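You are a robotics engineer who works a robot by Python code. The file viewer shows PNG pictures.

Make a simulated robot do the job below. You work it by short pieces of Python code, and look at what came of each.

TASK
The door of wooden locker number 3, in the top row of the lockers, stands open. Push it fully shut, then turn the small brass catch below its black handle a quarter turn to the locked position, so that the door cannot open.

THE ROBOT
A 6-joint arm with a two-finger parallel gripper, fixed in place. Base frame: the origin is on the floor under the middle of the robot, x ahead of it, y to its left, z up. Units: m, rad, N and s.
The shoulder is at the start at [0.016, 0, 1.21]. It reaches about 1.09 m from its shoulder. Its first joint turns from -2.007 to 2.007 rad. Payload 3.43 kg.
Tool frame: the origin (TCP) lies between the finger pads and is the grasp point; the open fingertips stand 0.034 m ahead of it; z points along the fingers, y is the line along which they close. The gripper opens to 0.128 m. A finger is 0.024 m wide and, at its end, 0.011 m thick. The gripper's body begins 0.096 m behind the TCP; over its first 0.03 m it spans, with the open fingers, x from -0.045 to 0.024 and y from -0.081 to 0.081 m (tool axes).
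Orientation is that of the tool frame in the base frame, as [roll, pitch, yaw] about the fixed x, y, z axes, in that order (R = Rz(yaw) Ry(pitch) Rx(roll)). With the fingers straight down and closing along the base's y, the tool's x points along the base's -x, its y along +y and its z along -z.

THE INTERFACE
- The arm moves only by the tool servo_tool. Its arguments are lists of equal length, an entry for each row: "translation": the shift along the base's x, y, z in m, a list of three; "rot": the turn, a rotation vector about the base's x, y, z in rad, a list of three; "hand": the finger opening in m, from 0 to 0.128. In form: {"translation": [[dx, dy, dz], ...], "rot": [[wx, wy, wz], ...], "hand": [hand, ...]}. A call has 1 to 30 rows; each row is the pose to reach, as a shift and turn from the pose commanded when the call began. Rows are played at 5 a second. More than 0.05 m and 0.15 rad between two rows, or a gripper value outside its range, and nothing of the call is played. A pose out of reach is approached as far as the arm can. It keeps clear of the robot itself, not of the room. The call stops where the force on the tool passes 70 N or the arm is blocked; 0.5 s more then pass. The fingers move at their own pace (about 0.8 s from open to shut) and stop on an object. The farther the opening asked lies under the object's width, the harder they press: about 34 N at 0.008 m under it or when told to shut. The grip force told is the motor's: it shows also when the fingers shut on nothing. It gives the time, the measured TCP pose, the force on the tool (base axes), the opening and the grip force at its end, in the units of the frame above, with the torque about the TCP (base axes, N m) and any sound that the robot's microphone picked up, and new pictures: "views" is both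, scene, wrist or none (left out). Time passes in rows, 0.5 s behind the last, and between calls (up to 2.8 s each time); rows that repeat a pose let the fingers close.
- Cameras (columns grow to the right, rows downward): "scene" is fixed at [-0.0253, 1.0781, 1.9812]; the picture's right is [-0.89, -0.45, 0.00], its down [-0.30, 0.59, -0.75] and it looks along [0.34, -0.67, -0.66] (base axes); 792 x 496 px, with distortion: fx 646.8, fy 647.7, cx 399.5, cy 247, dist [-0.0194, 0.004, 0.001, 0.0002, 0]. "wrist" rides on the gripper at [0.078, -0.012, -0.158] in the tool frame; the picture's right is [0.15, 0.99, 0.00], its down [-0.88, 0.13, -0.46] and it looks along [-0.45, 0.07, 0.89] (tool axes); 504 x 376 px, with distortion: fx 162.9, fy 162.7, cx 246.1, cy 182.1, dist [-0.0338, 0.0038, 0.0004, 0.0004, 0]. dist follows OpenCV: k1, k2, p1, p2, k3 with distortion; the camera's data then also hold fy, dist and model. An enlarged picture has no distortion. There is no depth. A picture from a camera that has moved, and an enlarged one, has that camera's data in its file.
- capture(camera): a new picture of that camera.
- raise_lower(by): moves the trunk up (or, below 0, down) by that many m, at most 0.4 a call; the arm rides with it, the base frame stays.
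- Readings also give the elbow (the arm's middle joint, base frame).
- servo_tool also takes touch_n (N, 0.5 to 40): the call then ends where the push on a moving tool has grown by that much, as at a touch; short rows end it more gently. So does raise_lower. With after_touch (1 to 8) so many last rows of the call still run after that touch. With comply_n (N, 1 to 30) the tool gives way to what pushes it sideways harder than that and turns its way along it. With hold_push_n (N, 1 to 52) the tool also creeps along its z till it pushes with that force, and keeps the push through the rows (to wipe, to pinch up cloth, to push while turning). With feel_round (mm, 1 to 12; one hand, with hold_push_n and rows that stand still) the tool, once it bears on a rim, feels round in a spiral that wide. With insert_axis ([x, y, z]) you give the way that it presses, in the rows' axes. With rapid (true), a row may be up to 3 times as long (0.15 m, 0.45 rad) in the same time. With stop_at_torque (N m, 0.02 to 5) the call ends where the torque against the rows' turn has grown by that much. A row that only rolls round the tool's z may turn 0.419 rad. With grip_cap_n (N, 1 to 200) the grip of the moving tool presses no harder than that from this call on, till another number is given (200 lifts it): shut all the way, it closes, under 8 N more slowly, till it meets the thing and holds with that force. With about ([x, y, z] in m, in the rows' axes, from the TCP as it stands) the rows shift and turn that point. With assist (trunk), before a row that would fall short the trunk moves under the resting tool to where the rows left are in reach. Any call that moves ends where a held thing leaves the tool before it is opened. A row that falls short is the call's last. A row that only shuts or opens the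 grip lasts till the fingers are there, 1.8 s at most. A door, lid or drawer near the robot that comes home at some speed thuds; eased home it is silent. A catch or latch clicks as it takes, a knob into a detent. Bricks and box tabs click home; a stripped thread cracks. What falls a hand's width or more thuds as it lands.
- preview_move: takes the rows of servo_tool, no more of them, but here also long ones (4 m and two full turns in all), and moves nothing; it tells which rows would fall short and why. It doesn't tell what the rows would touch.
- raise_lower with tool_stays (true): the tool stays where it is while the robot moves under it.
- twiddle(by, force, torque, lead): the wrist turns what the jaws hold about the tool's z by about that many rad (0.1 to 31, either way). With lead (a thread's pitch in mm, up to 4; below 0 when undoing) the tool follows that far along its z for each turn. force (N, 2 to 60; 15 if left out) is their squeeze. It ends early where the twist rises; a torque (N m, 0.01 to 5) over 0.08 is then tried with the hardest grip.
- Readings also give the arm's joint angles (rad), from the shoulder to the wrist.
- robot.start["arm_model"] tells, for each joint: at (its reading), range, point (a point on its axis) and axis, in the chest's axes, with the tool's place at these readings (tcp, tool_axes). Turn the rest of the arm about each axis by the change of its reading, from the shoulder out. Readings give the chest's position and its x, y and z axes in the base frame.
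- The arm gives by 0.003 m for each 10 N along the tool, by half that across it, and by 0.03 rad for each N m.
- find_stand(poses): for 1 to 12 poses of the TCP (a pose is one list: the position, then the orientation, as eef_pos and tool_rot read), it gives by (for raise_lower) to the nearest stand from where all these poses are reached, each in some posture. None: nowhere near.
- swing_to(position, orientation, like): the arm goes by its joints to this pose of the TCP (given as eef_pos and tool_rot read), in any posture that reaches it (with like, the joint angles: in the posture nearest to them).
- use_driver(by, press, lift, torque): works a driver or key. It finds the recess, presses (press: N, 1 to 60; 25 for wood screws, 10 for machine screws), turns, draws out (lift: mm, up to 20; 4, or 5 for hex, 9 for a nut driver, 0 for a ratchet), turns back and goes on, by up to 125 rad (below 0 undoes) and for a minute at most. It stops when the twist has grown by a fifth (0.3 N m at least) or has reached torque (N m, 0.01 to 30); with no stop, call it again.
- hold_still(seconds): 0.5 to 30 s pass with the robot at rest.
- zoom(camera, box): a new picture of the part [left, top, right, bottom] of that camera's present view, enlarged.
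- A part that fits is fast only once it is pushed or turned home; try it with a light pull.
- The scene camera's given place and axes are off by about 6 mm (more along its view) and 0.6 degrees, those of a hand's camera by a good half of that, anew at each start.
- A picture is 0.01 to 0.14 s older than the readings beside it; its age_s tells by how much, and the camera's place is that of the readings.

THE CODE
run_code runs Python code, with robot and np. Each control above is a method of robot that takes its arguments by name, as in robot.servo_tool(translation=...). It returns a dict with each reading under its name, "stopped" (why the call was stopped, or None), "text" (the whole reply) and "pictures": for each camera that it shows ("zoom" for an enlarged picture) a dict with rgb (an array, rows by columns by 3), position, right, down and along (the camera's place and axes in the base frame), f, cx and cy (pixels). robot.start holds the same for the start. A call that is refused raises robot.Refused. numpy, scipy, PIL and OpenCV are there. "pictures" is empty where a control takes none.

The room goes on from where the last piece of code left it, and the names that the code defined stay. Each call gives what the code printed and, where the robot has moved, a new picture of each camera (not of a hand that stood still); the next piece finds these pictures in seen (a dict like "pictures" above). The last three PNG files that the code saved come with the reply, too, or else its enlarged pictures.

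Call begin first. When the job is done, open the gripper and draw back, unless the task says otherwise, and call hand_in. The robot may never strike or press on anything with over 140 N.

Request:
begin()

```text
The code runs in /workdir/runs/start0.
time: 0.0
eef_pos: [0.1691, 0.3542, 1.5707]
tool_rot: [-3.141, 0.002, -3.14]
ft_force: [-0.2, 0.2, 0.7]
moment: [-0.01, 0.01, -0.01]
width: 0.1282
grasp_force: 0.1
joint angles: [-1.164, -0.077, 0.0, 1.281, 0.0, 1.937, 1.162]
elbow: [0.0187, 0.0088, 1.6322]
trunk travel left (down, up): [-0.725, 0.065]
chest position: [0.016, 0.0014, 1.2104]
chest axes: [[1.0, -0.0002, 0.0], [0.0002, 1.0, -0.0001], [0.0, 0.0001, 1.0]]
at 0 s; pictures: scene, wrist
```

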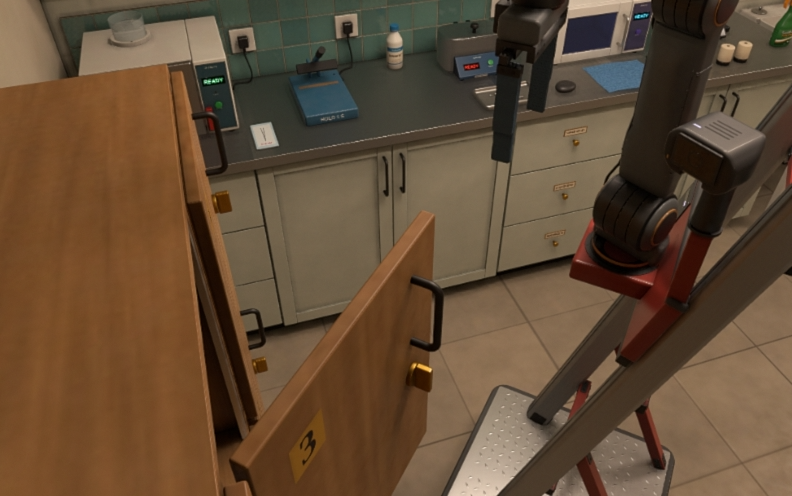

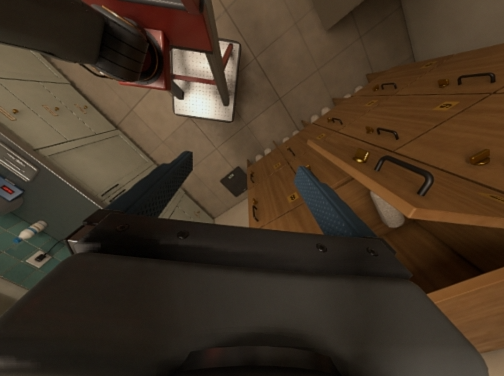

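```python
print(robot.start.keys())
for k,v in robot.start.items():
    if k!='pictures': print(k,v)
for c,p in robot.start['pictures'].items():
    print(c,{k:v for k,v in p.items() if k!='rgb'})
from PIL import Image
for c,p in robot.start['pictures'].items():
    im=Image.fromarray(p['rgb']); im=im.resize((im.width*2 if c=='scene' else im.width*3,im.height*2 if c=='scene' else im.height*3),Image.LANCZOS); im.save(c+'0.png')
```

```text
dict_keys(['stopped', 'text', 'time', 'eef_pos', 'tool_rot', 'ft_force', 'moment', 'width', 'grasp_force', 'joint angles', 'elbow', 'trunk travel left (down, up)', 'chest position', 'chest axes', 'pictures', 'arm_model'])
stopped None
text time: 0.0
eef_pos: [0.1691, 0.3542, 1.5707]
tool_rot: [-3.141, 0.002, -3.14]
ft_force: [-0.2, 0.2, 0.7]
moment: [-0.01, 0.01, -0.01]
width: 0.1282
grasp_force: 0.1
joint angles: [-1.164, -0.077, 0.0, 1.281, 0.0, 1.937, 1.162]
elbow: [0.0187, 0.0088, 1.6322]
trunk travel left (down, up): [-0.725, 0.065]
chest position: [0.016, 0.0014, 1.2104]
chest axes: [[1.0, -0.0002, 0.0], [0.0002, 1.0, -0.0001], [0.0, 0.0001, 1.0]]
time 0.0
eef_pos [0.1691, 0.3542, 1.5707]
tool_rot [-3.141, 0.002, -3.14]
ft_force [-0.2, 0.2, 0.7]
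moment [-0.01, 0.01, -0.01]
width 0.1282
grasp_force 0.1
joint angles [-1.164, -0.077, 0.0, 1.281, 0.0, 1.937, 1.162]
elbow [0.0187, 0.0088, 1.6322]
trunk travel left (down, up) [-0.725, 0.065]
chest position [0.016, 0.0014, 1.2104]
chest axes [[1.0, -0.0002, 0.0], [0.0002, 1.0, -0.0001], [0.0, 0.0001, 1.0]]
arm_model {'at': [-1.16326, -0.07697, 0.0, 1.28107, -0.00017, 1.93749, 1.16309], 'range': [[-1.95477, 1.95477], [-0.31416, 2.70526], [0.0, 0.0], [0.03491, 2.56563], [-2.86234, 2.86234], [-2.00713, 2.00713], [-3.00197, 3.00197]], 'point': [[0.0, -0.0001, -0.0999], [0.0, -0.0001, 0.0001], [-0.0038, -0.009, 0.1257], [0.0035, 0.0078, 0.422], [0.0474, 0.1095, 0.5085], [0.153, 0.3543, 0.6109], [0.153, 0.3543, 0.5409]], 'axis': [[0.0, 0.0001, -1.0], [-0.9181, 0.3963, 0.0001], [0.0, 0.0, 0.0], [-0.9181, 0.3963, 0.0001], [0.37, 0.8571, 0.3586], [-0.9181, 0.3964, -0.0001], [0.0002, 0.0, -1.0]], 'slides': [False, False, False, False, False, False, False], 'tcp': [0.1531, 0.3543, 0.3599], 'tool_axes': [[-1.0, -0.0001, -0.0002], [-0.0001, 1.0, 0.0], [0.0002, 0.0, -1.0]]}
scene {'position': array([-0.0253,  1.0781,  1.9812]), 'right': array([-0.8921, -0.4518,  0.    ]), 'down': array([-0.2995,  0.5914, -0.7487]), 'along': array([ 0.3383, -0.6679, -0.6629]), 'f': 646.8, 'cx': 399.5, 'cy': 247.0, 'fy': 647.7, 'dist': array([-0.0194,  0.004 ,  0.001 ,  0.0002,  0.    ]), 'model': 'radial', 'age_s': 0.064}
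wrist {'position': array([0.0906, 0.3434, 1.7282]), 'right': array([-0.1465,  0.9892,  0.0013]), 'down': array([0.8806, 0.1298, 0.4556]), 'along': array([ 0.4505,  0.068 , -0.8902]), 'f': 162.9, 'cx': 246.1, 'cy': 182.1, 'fy': 162.7, 'dist': array([-0.0338,  0.0038,  0.0004,  0.0004,  0.    ]), 'model': 'radial', 'age_s': 0.03}
at 0 s; pictures: scene0.png, wrist0.png
```

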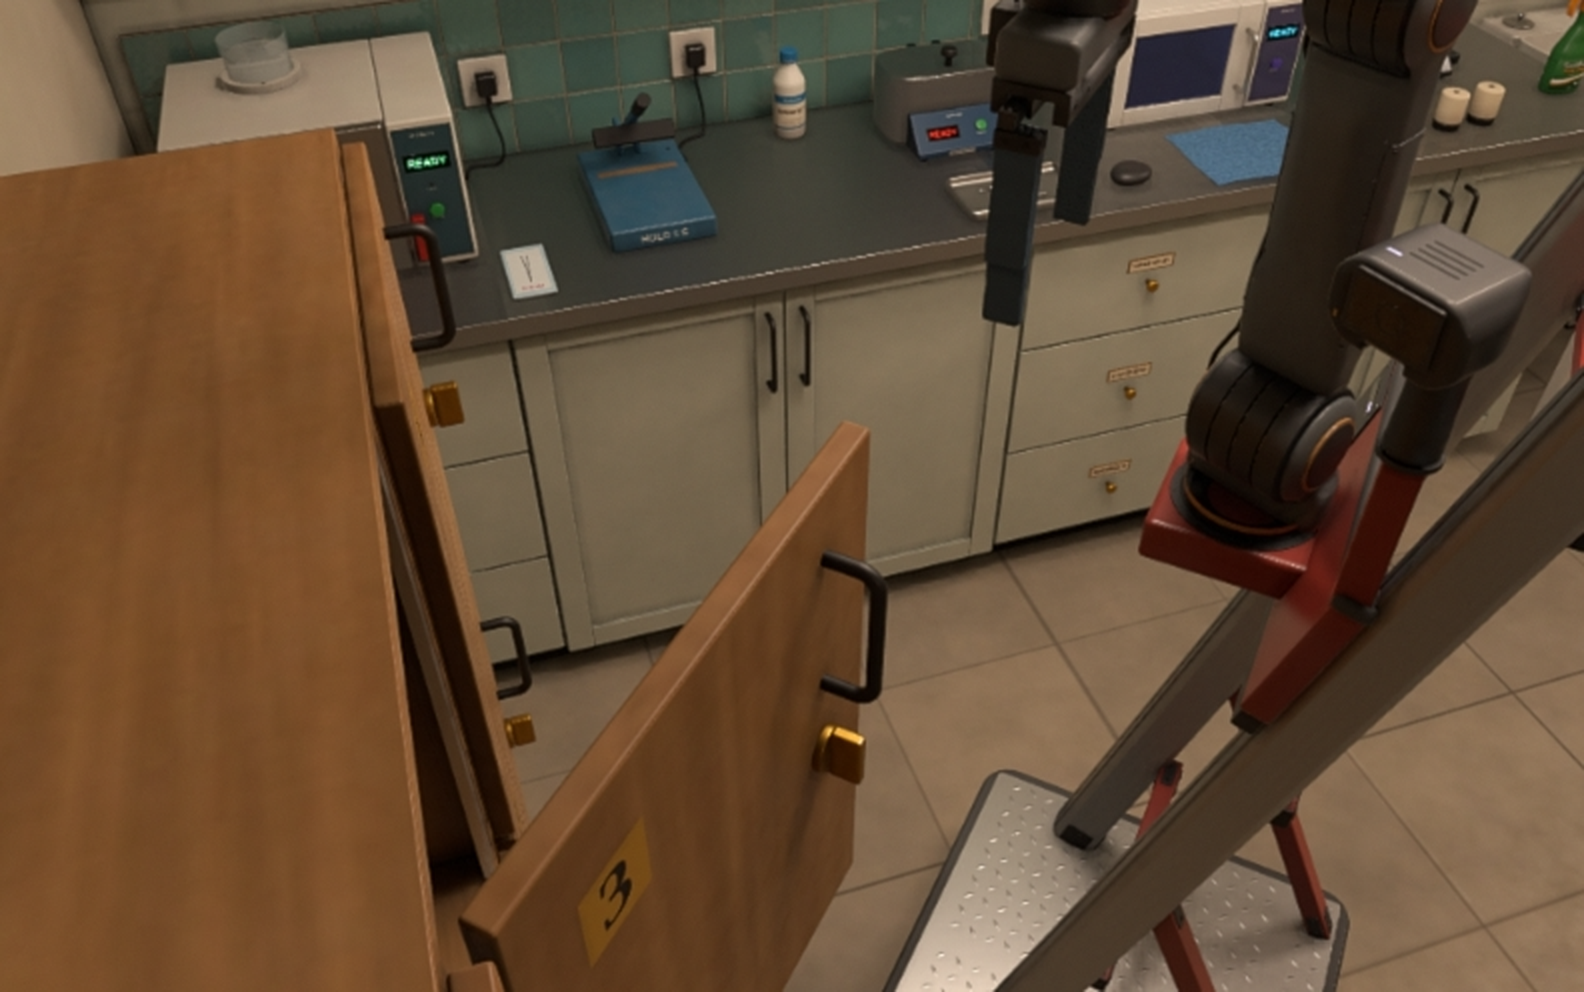

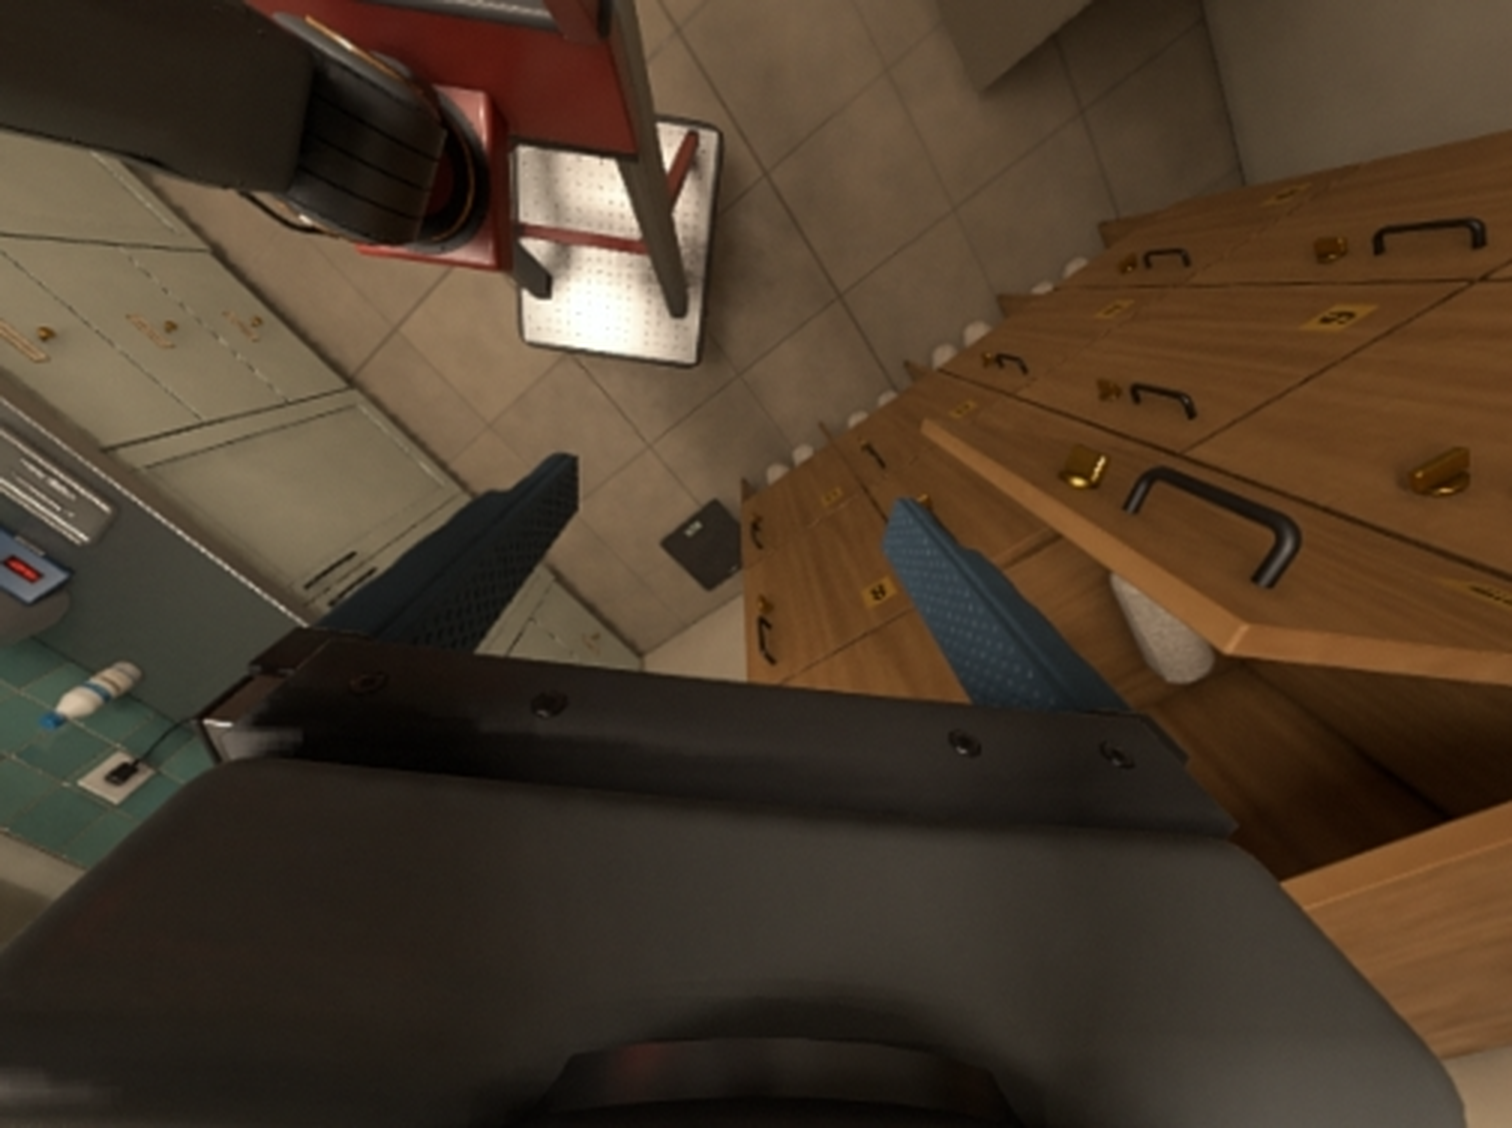

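```python
import cv2
from scipy.spatial.transform import Rotation as Rot
np.set_printoptions(precision=4,suppress=True)
def ray(p,u,v):
    fy=p.get('fy',p['f'])
    K=np.array([[p['f'],0,p['cx']],[0,fy,p['cy']],[0,0,1.]])
    d=p.get('dist',None)
    if d is None: d=np.zeros(5)
    x,y=cv2.undistortPointsIter(np.array([[[u,v]]],float),K,np.array(d,float),None,None,(3,100,1e-9)).ravel()
    r=x*np.array(p['right'])+y*np.array(p['down'])+np.array(p['along'])
    return np.array(p['position']),r/np.linalg.norm(r)
def proj(p,X):
    fy=p.get('fy',p['f'])
    K=np.array([[p['f'],0,p['cx']],[0,fy,p['cy']],[0,0,1.]])
    d=p.get('dist',None)
    if d is None: d=np.zeros(5)
    R=np.array([p['right'],p['down'],p['along']])
    Xc=(np.atleast_2d(X)-np.array(p['position']))@R.T
    return cv2.projectPoints(Xc,np.zeros(3),np.zeros(3),K,np.array(d,float))[0].reshape(-1,2)
def tri(*rays):
    A=np.zeros((3,3));b=np.zeros(3)
    for o,r in rays:
        M=np.eye(3)-np.outer(r,r);A+=M;b+=M@o
    X=np.linalg.solve(A,b)
    return X,[round(float(np.linalg.norm(np.cross(X-o,r))),4) for o,r in rays]
def onz(r,z):
    o,d=r; return o+d*(z-o[2])/d[2]
S0=robot.start['pictures']['scene'];W0=robot.start['pictures']['wrist']
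def s2(u,v): return ray(S0,(u+.5)/2-.5,(v+.5)/2-.5)
def w3(u,v): return ray(W0,(u+.5)/3-.5,(v+.5)/3-.5)
for n,a,b in [('corner front',(869,430),(1247,627)),('corner back',(845,421),(1228,652)),('h top',(826,560),(1262,580)),('h bot',(825,684),(1131,508)),('catch',(845,755),(1085,467)),('bottom corner',(853,863),(932,420))]:
    print(n,tri(s2(*a),w3(*b)))
z=robot.zoom(camera='scene',box=[380,260,480,410]); Image.fromarray(z['pictures']['zoom']['rgb']).save('z1.png')
z=robot.zoom(camera='wrist',box=[340,60,504,220]); Image.fromarray(z['pictures']['zoom']['rgb']).save('z2.png')
z=robot.zoom(camera='scene',box=[170,330,330,496]); Image.fromarray(z['pictures']['zoom']['rgb']).save('z3.png')
```

```text
corner front (array([0.1832, 0.5872, 1.5561]), [0.0009, 0.0009])
corner back (array([0.1973, 0.5865, 1.5565]), [0.0008, 0.0008])
h top (array([0.1797, 0.6425, 1.5096]), [0.0002, 0.0002])
h bot (array([0.1795, 0.6413, 1.4096]), [0.0001, 0.0001])
catch (array([0.167 , 0.6398, 1.3502]), [0.0009, 0.0009])
bottom corner (array([0.181 , 0.5871, 1.1512]), [0.0015, 0.0015])
at 0 s; pictures: z1.png, z2.png, z3.png
```

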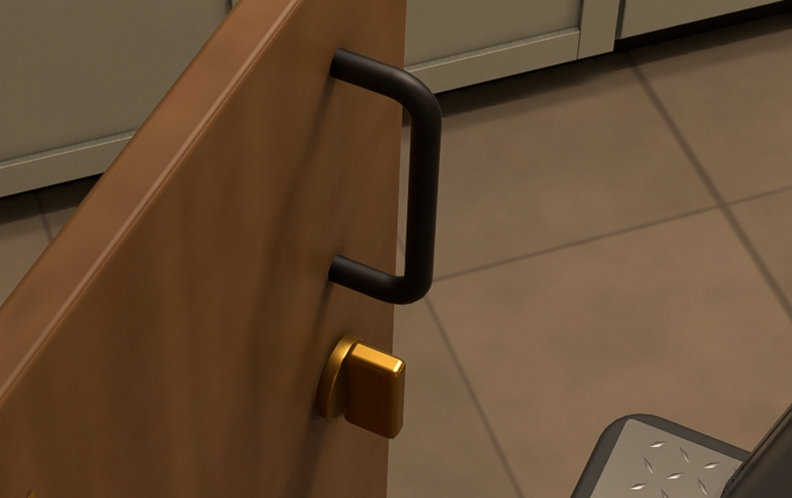

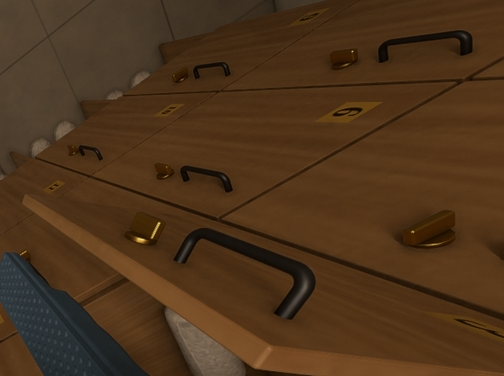

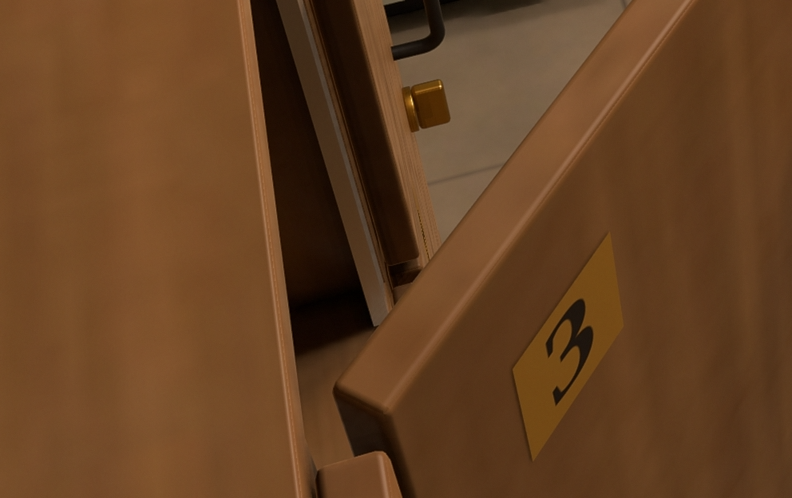

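```python
zt=1.556
for n,a in [('d3 hinge front',(497,936)),('d3 hinge back',(463,920)),('d3 free front',(869,430)),('d3 free back',(845,421)),('d4 near front',(404,403)),('d4 near back',(374,405)),('d4 far front',(365,143)),('d4 far back',(343,145)),('d2 front',(493,962)),('d2 back',(449,972))]:
    print(n,onz(s2(*a),zt))
for z in (1.556,1.57,1.58):
  print(z,onz(s2(333,128),z),onz(s2(437,990),z))
print(onz(w3(1282,880),zt),onz(w3(1308,905),zt))
```

```text
d3 hinge front [0.1808 0.9115 1.556 ]
d3 hinge back [0.1956 0.9119 1.556 ]
d3 free front [0.1822 0.5876 1.556 ]
d3 free back [0.1967 0.5865 1.556 ]
d4 near front [0.416  0.6797 1.556 ]
d4 near back [0.4293 0.6884 1.556 ]
d4 far front [0.6429 0.4508 1.556 ]
d4 far back [0.655  0.4603 1.556 ]
d2 front [0.176  0.9203 1.556 ]
d2 back [0.1875 0.9304 1.556 ]
1.556 [0.6804 0.4426 1.556 ] [0.187  0.9376 1.556 ]
1.57 [0.6572 0.4636 1.57  ] [0.18   0.9422 1.57  ]
1.58 [0.6406 0.4785 1.58  ] [0.175  0.9455 1.58  ]
[0.369  0.7457 1.556 ] [0.3958 0.7871 1.556 ]
at 0 s; pictures: none, as the robot has not moved
```

```python
last=robot.start
def pose(r=None):
    r=r or last
    return np.array(r['eef_pos'],float),Rot.from_euler('xyz',r['tool_rot'])
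def ori(az,pitch=0,roll=0):
    # tool z at azimuth az (deg), pitched down by pitch; roll 0: camera (tool x) underneath
    a=np.radians(az);p=np.radians(pitch)
    z=np.array([np.cos(a)*np.cos(p),np.sin(a)*np.cos(p),-np.sin(p)])
    y=np.array([-np.sin(a),np.cos(a),0]);x=np.cross(y,z)
    return Rot.from_matrix(np.c_[x,y,z])*Rot.from_rotvec([0,0,np.radians(roll)])
def rows_to(P,R,hand,step=0.025,astep=0.08,frm=None):
    p0,R0=frm or pose()
    d=np.array(P)-p0;w=(R*R0.inv()).as_rotvec()
    n=int(max(1,np.ceil(np.linalg.norm(d)/step),np.ceil(np.linalg.norm(w)/astep)))
    n=min(n,30)
    return dict(translation=[(d*(i+1)/n).tolist() for i in range(n)],rot=[(w*(i+1)/n).tolist() for i in range(n)],hand=[hand]*n)
def show(r):
    print(r['text'])
def goto(P,R,hand,step=0.025,astep=0.08,**kw):
    global last
    last=robot.servo_tool(**rows_to(P,R,hand,step,astep),**kw)
    show(last);return last
print(ori(100,20).as_matrix())
print(robot.preview_move(**rows_to([0.33,0.45,1.45],ori(100,20),0.128))['text'])
```

```text
[[ 0.0594 -0.9848 -0.1632]
 [-0.3368 -0.1736  0.9254]
 [-0.9397  0.     -0.342 ]]
would fall short: row 12, 13, 14, 15, 16, 17, 18, 19 (row 12: joint 2 at its end (1 is at the shoulder); short by 0.003 m and 0.035 rad; another posture of the arm reaches the last pose; with assist the robot looks for a place from which the rows are in reach)
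at 0 s; pictures: scene, wrist
```

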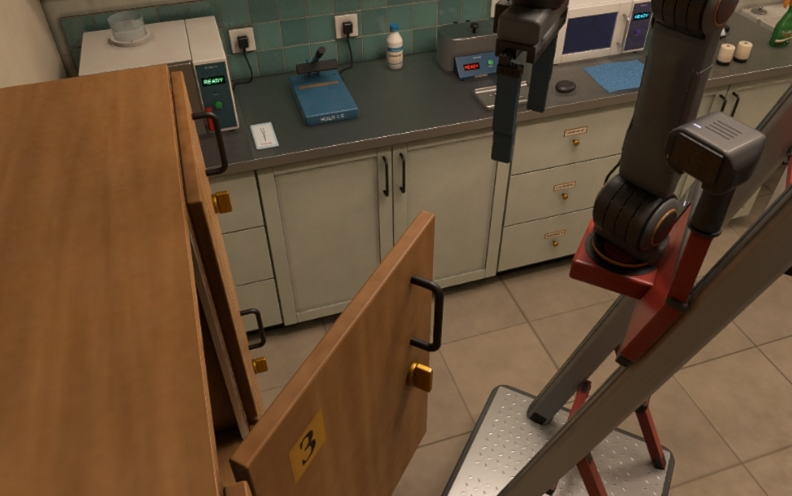

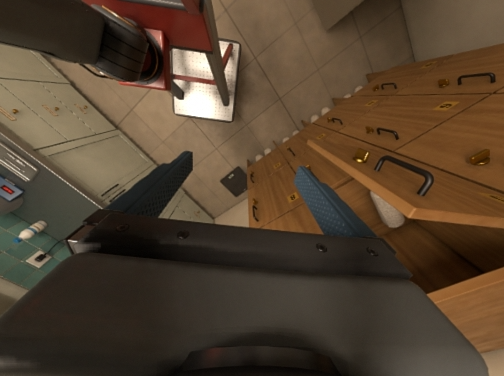

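```python
from scipy.optimize import least_squares
AM=robot.start['arm_model']
q_at=np.array(AM['at']);PT=np.array(AM['point']);AX=np.array(AM['axis']);RG=np.array(AM['range'])
def fk(q,chest=None,full=False):
    chest=np.array(last['chest position']) if chest is None else np.array(chest)
    R=np.eye(3);t=np.zeros(3);pts=[]
    for i in range(7):
        pts.append(R@PT[i]+t+chest)
        if i==2: continue
        a=AX[i]/np.linalg.norm(AX[i])
        Ri=Rot.from_rotvec(a*(q[i]-q_at[i])).as_matrix()
        t=t+R@(PT[i]-Ri@PT[i]);R=R@Ri
    p=R@np.array(AM['tcp'])+t+chest
    Rt=Rot.from_matrix(R@np.array(AM['tool_axes']).T)
    return (p,Rt,np.array(pts)) if full else (p,Rt)
idx=[0,1,3,4,5,6]
def ik(P,R,q0,chest=None):
    def f(x):
        q=np.zeros(7);q[idx]=x
        p,Rt=fk(q,chest)
        return np.r_[p-P,0.3*(Rt*R.inv()).as_rotvec()]
    s=least_squares(f,np.array(q0)[idx])
    q=np.zeros(7);q[idx]=s.x
    return q,np.linalg.norm(s.fun)
def path(wps,q0=None,chest=None,n=8,verbose=True):
    q=np.array(last['joint angles'] if q0 is None else q0)
    p,R=fk(q,chest)
    for P,Rr in wps:
        w=(Rr*R.inv()).as_rotvec();mm=9;mj=0;dq=0
        for i in range(1,n+1):
            qn,e=ik(p+(np.array(P)-p)*i/n,Rot.from_rotvec(w*i/n)*R,q,chest)
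            dq=max(dq,np.abs(qn-q).max());q=qn
            m=np.minimum(q-RG[:,0],RG[:,1]-q);m[2]=9
            if m.min()<mm: mm=m.min();mj=m.argmin()
        pts=fk(q,chest,True)[2]
        print(np.round(P,3),'q',q.round(2),'err %.4f margin %.2f (j%d) dq %.2f'%(e,mm,mj+1,dq),'elbow',pts[3].round(2),'wrist',pts[5].round(2))
        p,R=np.array(P),Rr
    return q
print(fk(last['joint angles'])[0])
for P,R in [([0.33,0.45,1.45],ori(100,20)),([0.38,0.5,1.42],ori(100,20)),([0.38,0.5,1.40],ori(105,35)),([0.36,0.5,1.40],ori(90,35))]:
    path([(P,R)])
print()
for dz in (0,-0.15,-0.3):
    ch=np.array(last['chest position'])+[0,0,dz]
    q=np.array([-1.6,0.5,0,1.8,1.5,1.0,-1.5])
    for P,R in [([0.12,0.68,1.27],ori(30)),([0.25,0.68,1.27],ori(40)),([0.36,0.70,1.27],ori(45)),([0.31,0.66,1.35],ori(45)),([0.35,0.70,1.35],ori(45))]:
        q,e=ik(np.array(P),R,q,ch);print(dz,P,q.round(2),round(e,4))
```

```text
[0.1688 0.3559 1.5703]
[0.33 0.45 1.45] q [-0.55 -0.09  0.    1.99  1.33  1.12 -1.78] err 0.0000 margin -0.03 (j2) dq 0.53 elbow [0.02 0.   1.63] wrist [0.37 0.22 1.54]
[0.38 0.5  1.42] q [-0.58  0.09  0.    1.86  1.37  1.08 -1.83] err 0.0000 margin 0.06 (j2) dq 0.55 elbow [0.08 0.05 1.62] wrist [0.42 0.27 1.51]
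[0.38 0.5  1.4 ] q [-0.62  0.14  0.    1.71  1.02  1.12 -1.61] err 0.0000 margin 0.13 (j2) dq 0.44 elbow [0.1  0.06 1.62] wrist [0.43 0.3  1.54]
[0.36 0.5  1.4 ] q [-0.71 -0.01  0.    1.88  1.01  0.82 -1.42] err 0.0000 margin 0.11 (j2) dq 0.47 elbow [0.05 0.03 1.63] wrist [0.36 0.29 1.54]

0 [0.12, 0.68, 1.27] [-1.77  0.54  0.    1.86  1.33 -1.35 -0.72] 0.0
0 [0.25, 0.68, 1.27] [-1.49  0.46  0.    2.    0.92 -1.11 -0.53] 0.0
0 [0.36, 0.7, 1.27] [-1.26  0.5   0.    1.92  0.6  -0.94 -0.38] 0.0
0 [0.31, 0.66, 1.35] [-1.33  0.28  0.    2.03  0.74 -0.89 -0.52] 0.0
0 [0.35, 0.7, 1.35] [-1.28  0.38  0.    1.88  0.7  -0.82 -0.52] 0.0
-0.15 [0.12, 0.68, 1.27] [-1.77  0.34  0.    1.75  1.41 -1.29 -1.03] 0.0
-0.15 [0.25, 0.68, 1.27] [-1.49  0.24  0.    1.89  1.09 -0.93 -0.85] 0.0
-0.15 [0.36, 0.7, 1.27] [-1.26  0.3   0.    1.8   0.79 -0.7  -0.66] 0.0
-0.15 [0.31, 0.66, 1.35] [-1.33  0.12  0.    1.84  1.01 -0.66 -0.9 ] 0.0
-0.15 [0.35, 0.7, 1.35] [-1.28  0.23  0.    1.7   0.99 -0.6  -0.9 ] 0.0
-0.3 [0.12, 0.68, 1.27] [-1.77  0.25  0.    1.5   1.51 -1.26 -1.38] 0.0
-0.3 [0.25, 0.68, 1.27] [-1.49  0.14  0.    1.65  1.36 -0.82 -1.27] 0.0
-0.3 [0.36, 0.7, 1.27] [-1.26  0.21  0.    1.56  1.2  -0.51 -1.16] 0.0
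-0.3 [0.31, 0.66, 1.35] [-1.33  0.08  0.    1.53  1.5  -0.55 -1.49] 0.0
-0.3 [0.35, 0.7, 1.35] [-1.28  0.2   0.    1.38  1.55 -0.49 -1.54] 0.0
at 0 s; pictures: none, as the robot has not moved
```

```python
P,R=[0.37,0.46,1.42],ori(105,45)
path([(P,R)])
pv=robot.preview_move(**rows_to(P,R,0.128));print(pv['text'])
if 'fall short' not in pv['text'] or 'no row' in pv['text']:
    goto(P,R,0.128,astep=0.06)
```

```text
[0.37 0.46 1.42] q [-0.62  0.07  0.    1.66  0.79  1.2  -1.43] err 0.0000 margin 0.14 (j2) dq 0.38 elbow [0.07 0.04 1.63] wrist [0.42 0.29 1.6 ]
every row is in reach
time: 6.5
eef_pos: [0.3715, 0.4605, 1.4217]
tool_rot: [-3.141, 0.786, -1.304]
ft_force: [-0.1, -0.6, -0.2]
moment: [0.01, -0.02, 0.02]
width: 0.1282
grasp_force: 0.0
joint angles: [-0.625, 0.077, 0.0, 1.656, 0.787, 1.203, -1.429]
elbow: [0.0769, 0.0413, 1.6253]
joints allow a turn about the tool's z of: [4.363, -1.571]
trunk travel left (down, up): [-0.725, 0.065]
chest position: [0.016, 0.0014, 1.2105]
chest axes: [[1.0, 0.0, 0.0], [0.0, 1.0, -0.0001], [0.0, 0.0001, 1.0]]
at 6 s; pictures: scene, wrist
```

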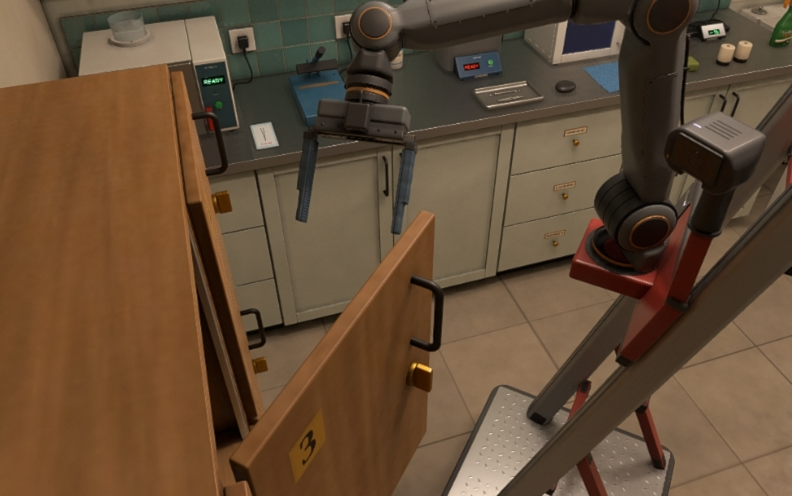

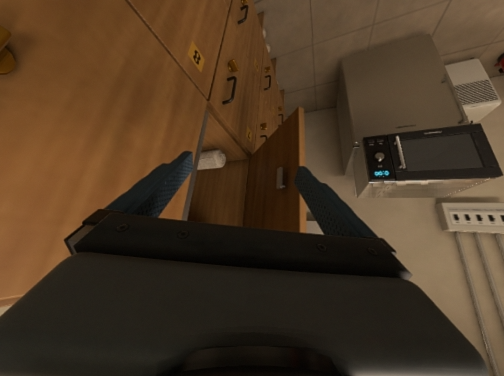

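```python
W1=seen['wrist']
def zoom(cam,box,name,rot=False,gain=1.0):
    z=robot.zoom(camera=cam,box=box)['pictures']['zoom']
    a=z['rgb']
    if gain!=1: a=(255*(a/255.)**(1/gain)).astype(np.uint8)
    if rot: a=a[::-1,::-1]
    Image.fromarray(a).save(name);return z
Z1=zoom('wrist',[245,145,320,205],'z1.png',gain=1.4)
Z2=zoom('wrist',[170,90,330,235],'z2.png',gain=1.4)
print(proj(Z1,[[0.198,0.64,1.35],[0.21,0.64,1.35],[0.21,0.64,1.30],[0.21,0.64,1.40]]),Z1['rgb'].shape)
```

```text
[[277.1464 259.9273]
 [252.0392 254.0864]
 [256.2953 141.1147]
 [247.4501 375.897 ]] (376, 504, 3)
at 6 s; pictures: z1.png, z2.png
```

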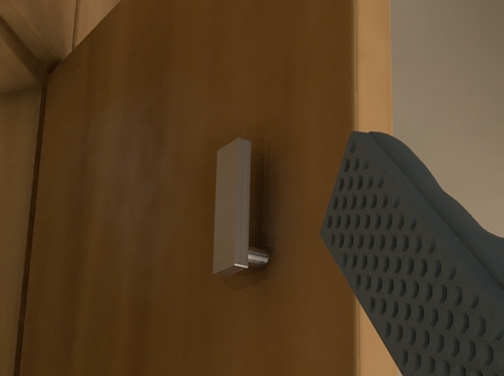

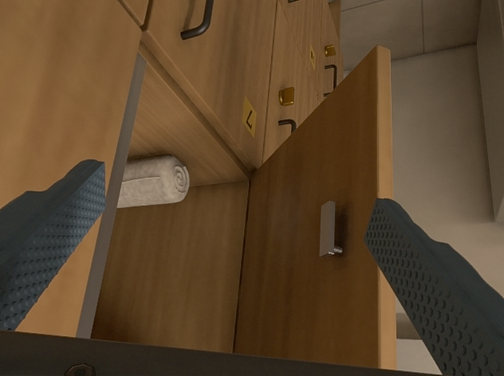

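```python
qs=[np.array(last['joint angles'])]
qa,e=ik(np.array([0.20,0.42,1.45]),ori(110,80,0),qs[0]);print(qa,e)
qb,e=ik(np.array([0.10,0.50,1.36]),ori(50,40,180),[-1.6,0.2,0,1.8,-0.9,1.0,-1.2]);print(qb,e)
qc,e=ik(np.array([0.10,0.61,1.27]),ori(35,0,180),[-1.77,0.54,0,1.86,-1.8,1.35,-0.72]);print(qc,e)
def jrows(qs,ns,hand):
    p0,R0=fk(qs[0]);T=[];Wv=[];out=[]
    for a,b,n in zip(qs[:-1],qs[1:],ns):
        for i in range(1,n+1):
            q=a+(b-a)*i/n;p,R,pts=fk(q,full=True)
            T.append((p-p0).tolist());Wv.append((R*R0.inv()).as_rotvec().tolist());out.append((p,R,pts))
    return dict(translation=T,rot=Wv,hand=[hand]*len(T)),out
rw,out=jrows([qs[0],qb,qc],[20,10],0.0)
for p,R,pts in out: print(p.round(3),R.apply([0,0,1]).round(2),'cam',(p+R.apply([0.078,-0.012,-0.158])).round(2),'wr',pts[5].round(2),'el',pts[3].round(2))
print(robot.preview_move(**rw)['text'])
```

```text
[-1.086  -0.0741  0.      1.5884  0.1292  1.5099 -0.8342] 1.6371853375915874e-08
[-1.6829 -0.2267  0.      2.1527 -0.924   0.769  -1.7869] 5.314858495807121e-09
[-1.8268  0.3902  0.      2.1147 -1.8602  1.3628 -0.6064] 4.311859471695044e-09
[0.351 0.464 1.405] [-0.18  0.62 -0.76] cam [0.41 0.31 1.48] wr [0.4  0.31 1.6 ] el [0.07 0.04 1.63]
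[0.334 0.465 1.39 ] [-0.16  0.57 -0.81] cam [0.4  0.32 1.47] wr [0.37 0.32 1.59] el [0.06 0.04 1.63]
[0.317 0.464 1.377] [-0.14  0.51 -0.85] cam [0.39 0.33 1.47] wr [0.35 0.34 1.59] el [0.05 0.04 1.63]
[0.302 0.464 1.365] [-0.11  0.46 -0.88] cam [0.37 0.34 1.47] wr [0.33 0.35 1.59] el [0.05 0.04 1.63]
[0.289 0.462 1.355] [-0.07  0.41 -0.91] cam [0.36 0.35 1.47] wr [0.31 0.36 1.58] el [0.04 0.03 1.63]
[0.276 0.461 1.346] [-0.03  0.37 -0.93] cam [0.34 0.36 1.47] wr [0.28 0.37 1.58] el [0.04 0.03 1.63]
[0.265 0.46  1.339] [ 0.02  0.33 -0.94] cam [0.33 0.37 1.48] wr [0.26 0.38 1.58] el [0.03 0.03 1.63]
[0.254 0.459 1.334] [ 0.07  0.3  -0.95] cam [0.31 0.38 1.48] wr [0.24 0.38 1.57] el [0.03 0.02 1.63]
[0.244 0.458 1.33 ] [ 0.13  0.28 -0.95] cam [0.3  0.39 1.48] wr [0.21 0.39 1.57] el [0.02 0.02 1.63]
[0.234 0.459 1.327] [ 0.18  0.27 -0.95] cam [0.28 0.4  1.49] wr [0.19 0.39 1.56] el [0.02 0.01 1.63]
[0.225 0.46  1.326] [ 0.24  0.27 -0.93] cam [0.26 0.41 1.49] wr [0.17 0.39 1.56] el [0.02 0.   1.63]
[0.215 0.462 1.327] [ 0.29  0.27 -0.92] cam [0.24 0.42 1.49] wr [0.14 0.39 1.56] el [ 0.02 -0.    1.63]
[0.204 0.465 1.328] [ 0.34  0.29 -0.9 ] cam [0.22 0.43 1.5 ] wr [0.12 0.39 1.55] el [ 0.01 -0.01  1.63]
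[0.193 0.469 1.33 ] [ 0.38  0.31 -0.87] cam [0.2  0.43 1.5 ] wr [0.1  0.39 1.55] el [ 0.01 -0.01  1.63]
[0.181 0.474 1.334] [ 0.42  0.34 -0.84] cam [0.18 0.44 1.51] wr [0.08 0.39 1.54] el [ 0.01 -0.02  1.63]
[0.168 0.479 1.338] [ 0.46  0.38 -0.8 ] cam [0.15 0.45 1.51] wr [0.05 0.38 1.54] el [ 0.01 -0.03  1.63]
[0.154 0.484 1.343] [ 0.48  0.43 -0.77] cam [0.13 0.45 1.51] wr [0.03 0.38 1.54] el [ 0.01 -0.03  1.63]
[0.137 0.49  1.348] [ 0.49  0.48 -0.73] cam [0.1  0.45 1.52] wr [0.01 0.37 1.53] el [ 0.02 -0.04  1.63]
[0.12  0.495 1.354] [ 0.5   0.53 -0.69] cam [0.07 0.45 1.52] wr [-0.01  0.36  1.53] el [ 0.02 -0.05  1.63]
[0.1  0.5  1.36] [ 0.49  0.59 -0.64] cam [0.05 0.45 1.52] wr [-0.02  0.35  1.52] el [ 0.02 -0.05  1.63]
[0.11  0.506 1.343] [ 0.56  0.54 -0.63] cam [0.04 0.47 1.5 ] wr [-0.03  0.37  1.5 ] el [ 0.02 -0.03  1.63]
[0.12  0.513 1.33 ] [ 0.63  0.5  -0.59] cam [0.04 0.48 1.48] wr [-0.04  0.39  1.48] el [ 0.02 -0.    1.63]
[0.127 0.521 1.318] [ 0.69  0.47 -0.55] cam [0.04 0.49 1.47] wr [-0.05  0.4   1.46] el [0.01 0.02 1.63]
[0.133 0.531 1.309] [ 0.75  0.45 -0.49] cam [0.03 0.5  1.45] wr [-0.06  0.42  1.43] el [0.01 0.05 1.63]
[0.135 0.541 1.302] [ 0.79  0.45 -0.41] cam [0.03 0.51 1.44] wr [-0.06  0.43  1.41] el [0.   0.08 1.63]
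[0.135 0.553 1.296] [ 0.83  0.45 -0.34] cam [0.02 0.51 1.42] wr [-0.07  0.44  1.38] el [-0.    0.1   1.62]
[0.132 0.567 1.29 ] [ 0.85  0.47 -0.25] cam [0.   0.52 1.4 ] wr [-0.08  0.45  1.35] el [-0.01  0.12  1.61]
[0.125 0.581 1.284] [ 0.85  0.49 -0.17] cam [-0.01  0.52  1.39] wr [-0.09  0.46  1.33] el [-0.02  0.15  1.6 ]
[0.114 0.595 1.278] [ 0.84  0.53 -0.08] cam [-0.02  0.53  1.37] wr [-0.1   0.46  1.3 ] el [-0.03  0.17  1.59]
[0.1  0.61 1.27] [ 0.82  0.57 -0.  ] cam [-0.04  0.53  1.35] wr [-0.11  0.47  1.27] el [-0.03  0.19  1.58]
would fall short: row 19, 20, 21, 22, 23, 24, 25, 26, 27, 28, 29, 30 (row 19: the arm would meet the robot's body; short by 0.017 m and 0.122 rad; the last pose is in reach with the trunk moved by -0.25 m; with assist the robot looks for a place from which the rows are in reach)
at 6 s; pictures: scene, wrist
```

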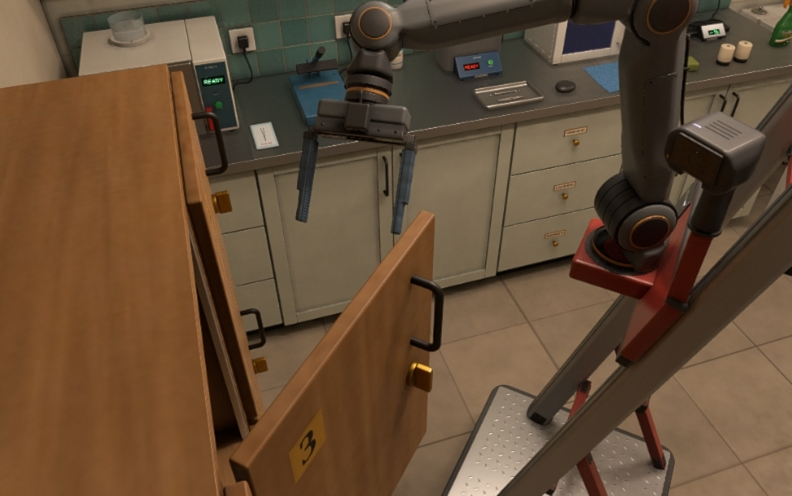

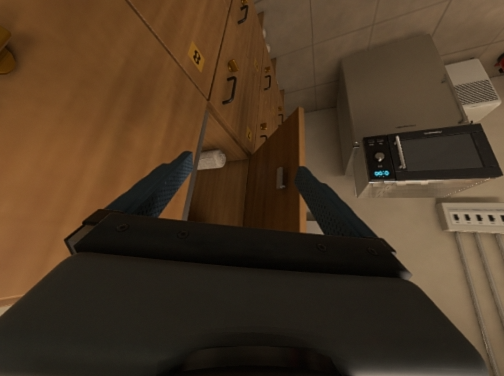

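```python
def P6(P,R): return list(map(float,P))+R.as_euler('xyz').tolist()
for az,pt,y in [(35,0,0.66),(45,0,0.66),(55,0,0.66),(45,20,0.66),(55,20,0.66),(45,0,0.72),(35,0,0.72),(45,30,0.72),(35,30,0.72),(55,0,0.72)]:
    R=ori(az,pt,180);tip=np.array([0.15,y,1.27]);P=tip-R.apply([0,0,0.034])
    q,e=ik(P,R,qc)
    print(az,pt,y,q.round(2),robot.find_stand(poses=[P6(P,R)])['text'][:150])
```

```text
solution.py:74: UserWarning: Gimbal lock detected. Setting third angle to zero since it is not possible to uniquely determine all angles.
35 0 0.66 [-1.77  0.43  0.    2.04 -1.9   1.32 -0.62] by: -0.3
45 0 0.66 [-1.72  0.36  0.    2.17 -2.12  1.22 -0.52] by: -0.3
55 0 0.66 [-1.64  0.3   0.    2.27 -2.37  1.13 -0.39] by: -0.3
45 20 0.66 [-1.69  0.21  0.    2.07 -1.74  0.85 -0.91] by: -0.2
55 20 0.66 [-1.62  0.15  0.    2.16 -1.98  0.67 -0.81] by: -0.2
45 0 0.72 [-1.7   0.46  0.    1.99 -2.11  1.17 -0.58] by: -0.3
35 0 0.72 [-1.75  0.53  0.    1.86 -1.9   1.28 -0.7 ] by: -0.3
45 30 0.72 [-1.65  0.31  0.    1.81 -1.38  0.73 -1.3 ] by: -0.1
35 30 0.72 [-1.69  0.38  0.    1.7  -1.28  0.92 -1.29] by: -0.2
55 0 0.72 [-1.63  0.4   0.    2.1  -2.36  1.08 -0.44] by: -0.3
at 6 s; pictures: scene, wrist
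```

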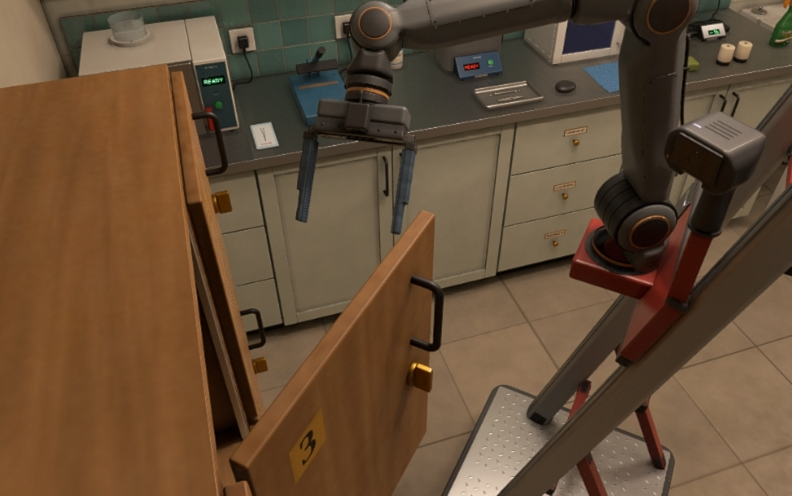

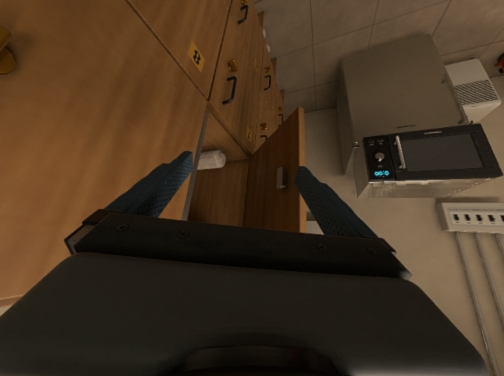

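```python
import warnings;warnings.filterwarnings('ignore')
q0=np.array(last['joint angles'])
qb,e=ik(np.array([0.22,0.46,1.29]),ori(50,55,180),[-1.3,0.0,0,1.9,-0.7,1.0,-1.7]);print(qb,e)
rw,out=jrows([q0,qb],[24],0.0)
for p,R,pts in out[::3]+out[-1:]: print(p.round(3),R.apply([0,0,1]).round(2),'cam',(p+R.apply([0.078,-0.012,-0.158])).round(2),'wr',pts[5].round(2),'el',pts[3].round(2))
pv=robot.preview_move(**rw);print(pv['text'])
print(ik(np.array([0.22,0.46,1.29]),ori(50,55,180),qb,[0.016,0.0014,0.91]))
if pv['text'].startswith('every row'):
    last=robot.servo_tool(**rw);show(last)
    if not last['stopped']:
        last=robot.raise_lower(by=-0.3,tool_stays=True);show(last)
```

```text
[-1.261  -0.1776  0.      2.1728 -0.3903  0.6076 -2.4925] 1.3635054210352614e-14
[0.362 0.462 1.41 ] [-0.17  0.65 -0.74] cam [0.42 0.31 1.47] wr [0.41 0.3  1.6 ] el [0.07 0.04 1.63]
[0.34  0.46  1.378] [-0.12  0.56 -0.82] cam [0.41 0.32 1.47] wr [0.37 0.32 1.58] el [0.06 0.04 1.63]
[0.321 0.456 1.352] [-0.05  0.48 -0.87] cam [0.39 0.34 1.46] wr [0.33 0.33 1.57] el [0.05 0.03 1.63]
[0.304 0.452 1.331] [ 0.03  0.42 -0.91] cam [0.37 0.36 1.47] wr [0.3  0.35 1.56] el [0.03 0.02 1.63]
[0.288 0.449 1.315] [ 0.12  0.38 -0.92] cam [0.35 0.38 1.47] wr [0.26 0.35 1.55] el [0.02 0.01 1.63]
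[0.273 0.449 1.304] [ 0.21  0.36 -0.91] cam [0.32 0.4  1.47] wr [0.22 0.36 1.53] el [0.02 0.   1.63]
[0.256 0.451 1.297] [ 0.28  0.37 -0.89] cam [0.28 0.42 1.47] wr [0.19 0.36 1.52] el [ 0.01 -0.01  1.63]
[0.236 0.456 1.292] [ 0.34  0.4  -0.85] cam [0.23 0.44 1.47] wr [0.15 0.35 1.51] el [ 0.01 -0.02  1.63]
[0.22 0.46 1.29] [ 0.37  0.44 -0.82] cam [0.19 0.45 1.46] wr [0.13 0.35 1.5 ] el [ 0.01 -0.03  1.63]
every row is in reach
(array([-1.2611, -0.1517,  0.    ,  1.4203, -0.2271,  1.3048, -2.7575]), np.float64(5.919177313369526e-15))
time: 11.9
eef_pos: [0.2207, 0.4581, 1.2887]
tool_rot: [-3.138, -0.611, 0.87]
ft_force: [0.1, -0.8, -0.1]
moment: [-0.03, -0.01, -0.01]
width: 0.0
grasp_force: 26.4
joint angles: [-1.262, -0.18, 0.0, 2.176, -0.389, 0.604, -2.489]
elbow: [0.0056, -0.0362, 1.6313]
joints allow a turn about the tool's z of: [5.411, -0.524]
trunk travel left (down, up): [-0.725, 0.065]
chest position: [0.0159, 0.0013, 1.2104]
chest axes: [[1.0, 0.0, 0.0001], [0.0, 1.0, 0.0], [-0.0001, 0.0, 1.0]]
time: 16.7
eef_pos: [0.2196, 0.4579, 1.289]
tool_rot: [-3.135, -0.611, 0.868]
ft_force: [0.5, -0.2, -0.2]
moment: [-0.02, 0.04, 0.0]
width: 0.0
grasp_force: 26.5
joint angles: [-1.489, -0.192, 0.0, 1.466, -0.344, 1.361, -2.538]
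elbow: [0.0971, -0.0403, 1.3305]
trunk travel left (down, up): [-0.425, 0.365]
chest position: [0.0991, 0.0003, 0.9131]
chest axes: [[1.0, 0.0, 0.0], [0.0, 1.0, -0.0001], [0.0, 0.0001, 1.0]]
at 17 s; pictures: scene, wrist
```

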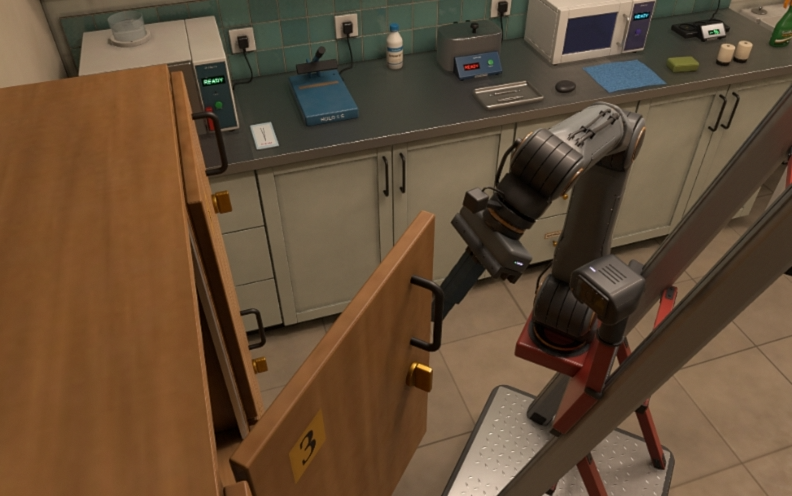

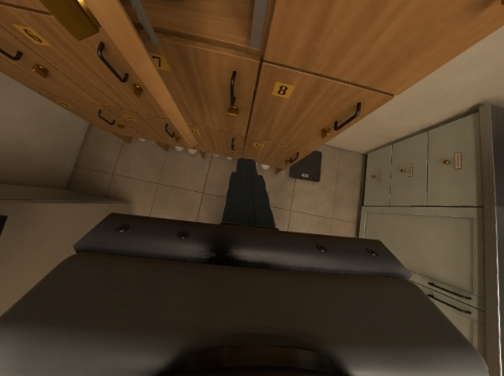

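```python
def multi(wps,hand,step=0.025,astep=0.08):
    p0,R0=pose();p,R=p0,R0;T=[];Wv=[]
    for P,Rr in wps:
        d=np.array(P)-p;w=(Rr*R.inv()).as_rotvec()
        n=int(max(1,np.ceil(np.linalg.norm(d)/step),np.ceil(np.linalg.norm(w)/astep)))
        for i in range(1,n+1):
            T.append((p+d*i/n-p0).tolist());Wv.append((Rot.from_rotvec(w*i/n)*R*R0.inv()).as_rotvec().tolist())
        p,R=np.array(P),Rr
    return dict(translation=T,rot=Wv,hand=[hand]*len(T))
def tipP(tip,R): return np.array(tip)-R.apply([0,0,0.034])
for az,pt in [(45,15),(55,15),(50,25),(50,0)]:
    R=ori(az,pt,180)
    wps=[([0.13,0.52,1.29],ori(55,35,180)),(tipP([0.135,0.60,1.28],R),R),(tipP([0.15,0.68,1.28],R),R),(tipP([0.28,0.69,1.28],R),R),(tipP([0.36,0.73,1.28],ori(45,pt,180)),ori(45,pt,180))]
    path(wps)
    rw=multi(wps,0.0,0.03,0.1);print(len(rw['hand']),robot.preview_move(**rw)['text'])
```

```text
[0.13 0.52 1.29] q [-1.81 -0.21  0.    1.64 -0.76  1.1  -2.15] err 0.0000 margin 0.10 (j2) dq 0.06 elbow [ 0.11 -0.05  1.33] wrist [0.01 0.35 1.43]
[0.112 0.577 1.289] q [-1.94 -0.07  0.    1.69 -1.31  1.16 -1.63] err 0.0000 margin 0.01 (j1) dq 0.07 elbow [0.09 0.01 1.33] wrist [-0.06  0.41  1.35]
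[0.127 0.657 1.289] q [-1.86  0.11  0.    1.5  -1.29  1.08 -1.68] err 0.0000 margin 0.02 (j1) dq 0.03 elbow [0.08 0.08 1.33] wrist [-0.04  0.49  1.35]
[0.257 0.667 1.289] q [-1.6   0.08  0.    1.53 -1.25  0.83 -1.76] err 0.0000 margin 0.13 (j1) dq 0.03 elbow [0.1  0.07 1.33] wrist [0.09 0.5  1.35]
[0.337 0.707 1.289] q [-1.45  0.19  0.    1.4  -1.17  0.7  -1.87] err 0.0000 margin 0.38 (j1) dq 0.02 elbow [0.11 0.12 1.32] wrist [0.17 0.54 1.35]
19 every row is in reach
[0.13 0.52 1.29] q [-1.81 -0.21  0.    1.64 -0.76  1.1  -2.15] err 0.0000 margin 0.10 (j2) dq 0.06 elbow [ 0.11 -0.05  1.33] wrist [0.01 0.35 1.43]
[0.116 0.573 1.289] q [-1.89 -0.16  0.    1.79 -1.28  0.94 -1.7 ] err 0.0000 margin 0.07 (j1) dq 0.07 elbow [ 0.11 -0.03  1.33] wrist [-0.02  0.37  1.35]
[0.131 0.653 1.289] q [-1.8   0.01  0.    1.61 -1.26  0.86 -1.74] err 0.0000 margin 0.08 (j1) dq 0.02 elbow [0.09 0.04 1.33] wrist [-0.01  0.45  1.35]
[0.261 0.663 1.289] q [-1.52  0.01  0.    1.61 -1.17  0.59 -1.89] err 0.0000 margin 0.19 (j1) dq 0.04 elbow [0.1  0.04 1.33] wrist [0.12 0.46 1.35]
[0.337 0.707 1.289] q [-1.45  0.19  0.    1.4  -1.17  0.7  -1.87] err 0.0000 margin 0.34 (j2) dq 0.03 elbow [0.11 0.12 1.32] wrist [0.17 0.54 1.35]
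19 every row is in reach
[0.13 0.52 1.29] q [-1.81 -0.21  0.    1.64 -0.76  1.1  -2.15] err 0.0000 margin 0.10 (j2) dq 0.06 elbow [ 0.11 -0.05  1.33] wrist [0.01 0.35 1.43]
[0.115 0.576 1.294] q [-1.88 -0.08  0.    1.6  -1.04  1.1  -1.89] err 0.0000 margin 0.07 (j1) dq 0.04 elbow [0.1  0.01 1.34] wrist [-0.03  0.4   1.4 ]
[0.13  0.656 1.294] q [-1.81  0.09  0.    1.4  -1.    1.04 -1.95] err 0.0000 margin 0.08 (j1) dq 0.03 elbow [0.08 0.08 1.33] wrist [-0.02  0.48  1.4 ]
[0.26  0.666 1.294] q [-1.54  0.08  0.    1.41 -0.87  0.83 -2.14] err 0.0000 margin 0.18 (j1) dq 0.03 elbow [0.1  0.08 1.33] wrist [0.11 0.49 1.4 ]
[0.338 0.708 1.294] q [-1.43  0.24  0.    1.21 -0.82  0.83 -2.21] err 0.0000 margin 0.42 (j2) dq 0.03 elbow [0.12 0.14 1.31] wrist [0.18 0.55 1.4 ]
17 every row is in reach
[0.13 0.52 1.29] q [-1.81 -0.21  0.    1.64 -0.76  1.1  -2.15] err 0.0000 margin 0.10 (j2) dq 0.06 elbow [ 0.11 -0.05  1.33] wrist [0.01 0.35 1.43]
[0.113 0.574 1.28 ] q [-1.94 -0.12  0.    1.92 -1.69  1.08 -1.31] err 0.0000 margin 0.02 (j1) dq 0.12 elbow [ 0.1  -0.01  1.34] wrist [-0.05  0.38  1.28]
[0.128 0.654 1.28 ] q [-1.85  0.05  0.    1.74 -1.72  0.99 -1.31] err 0.0000 margin 0.03 (j1) dq 0.02 elbow [0.08 0.06 1.33] wrist [-0.03  0.46  1.28]
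[0.258 0.664 1.28 ] q [-1.58  0.03  0.    1.76 -1.82  0.73 -1.24] err 0.0000 margin 0.14 (j1) dq 0.03 elbow [0.1  0.05 1.33] wrist [0.1  0.47 1.28]
[0.336 0.706 1.28 ] q [-1.46  0.17  0.    1.59 -1.81  0.7  -1.27] err 0.0000 margin 0.36 (j2) dq 0.02 elbow [0.11 0.11 1.32] wrist [0.16 0.53 1.28]
22 every row is in reach
at 17 s; pictures: scene, wrist
```

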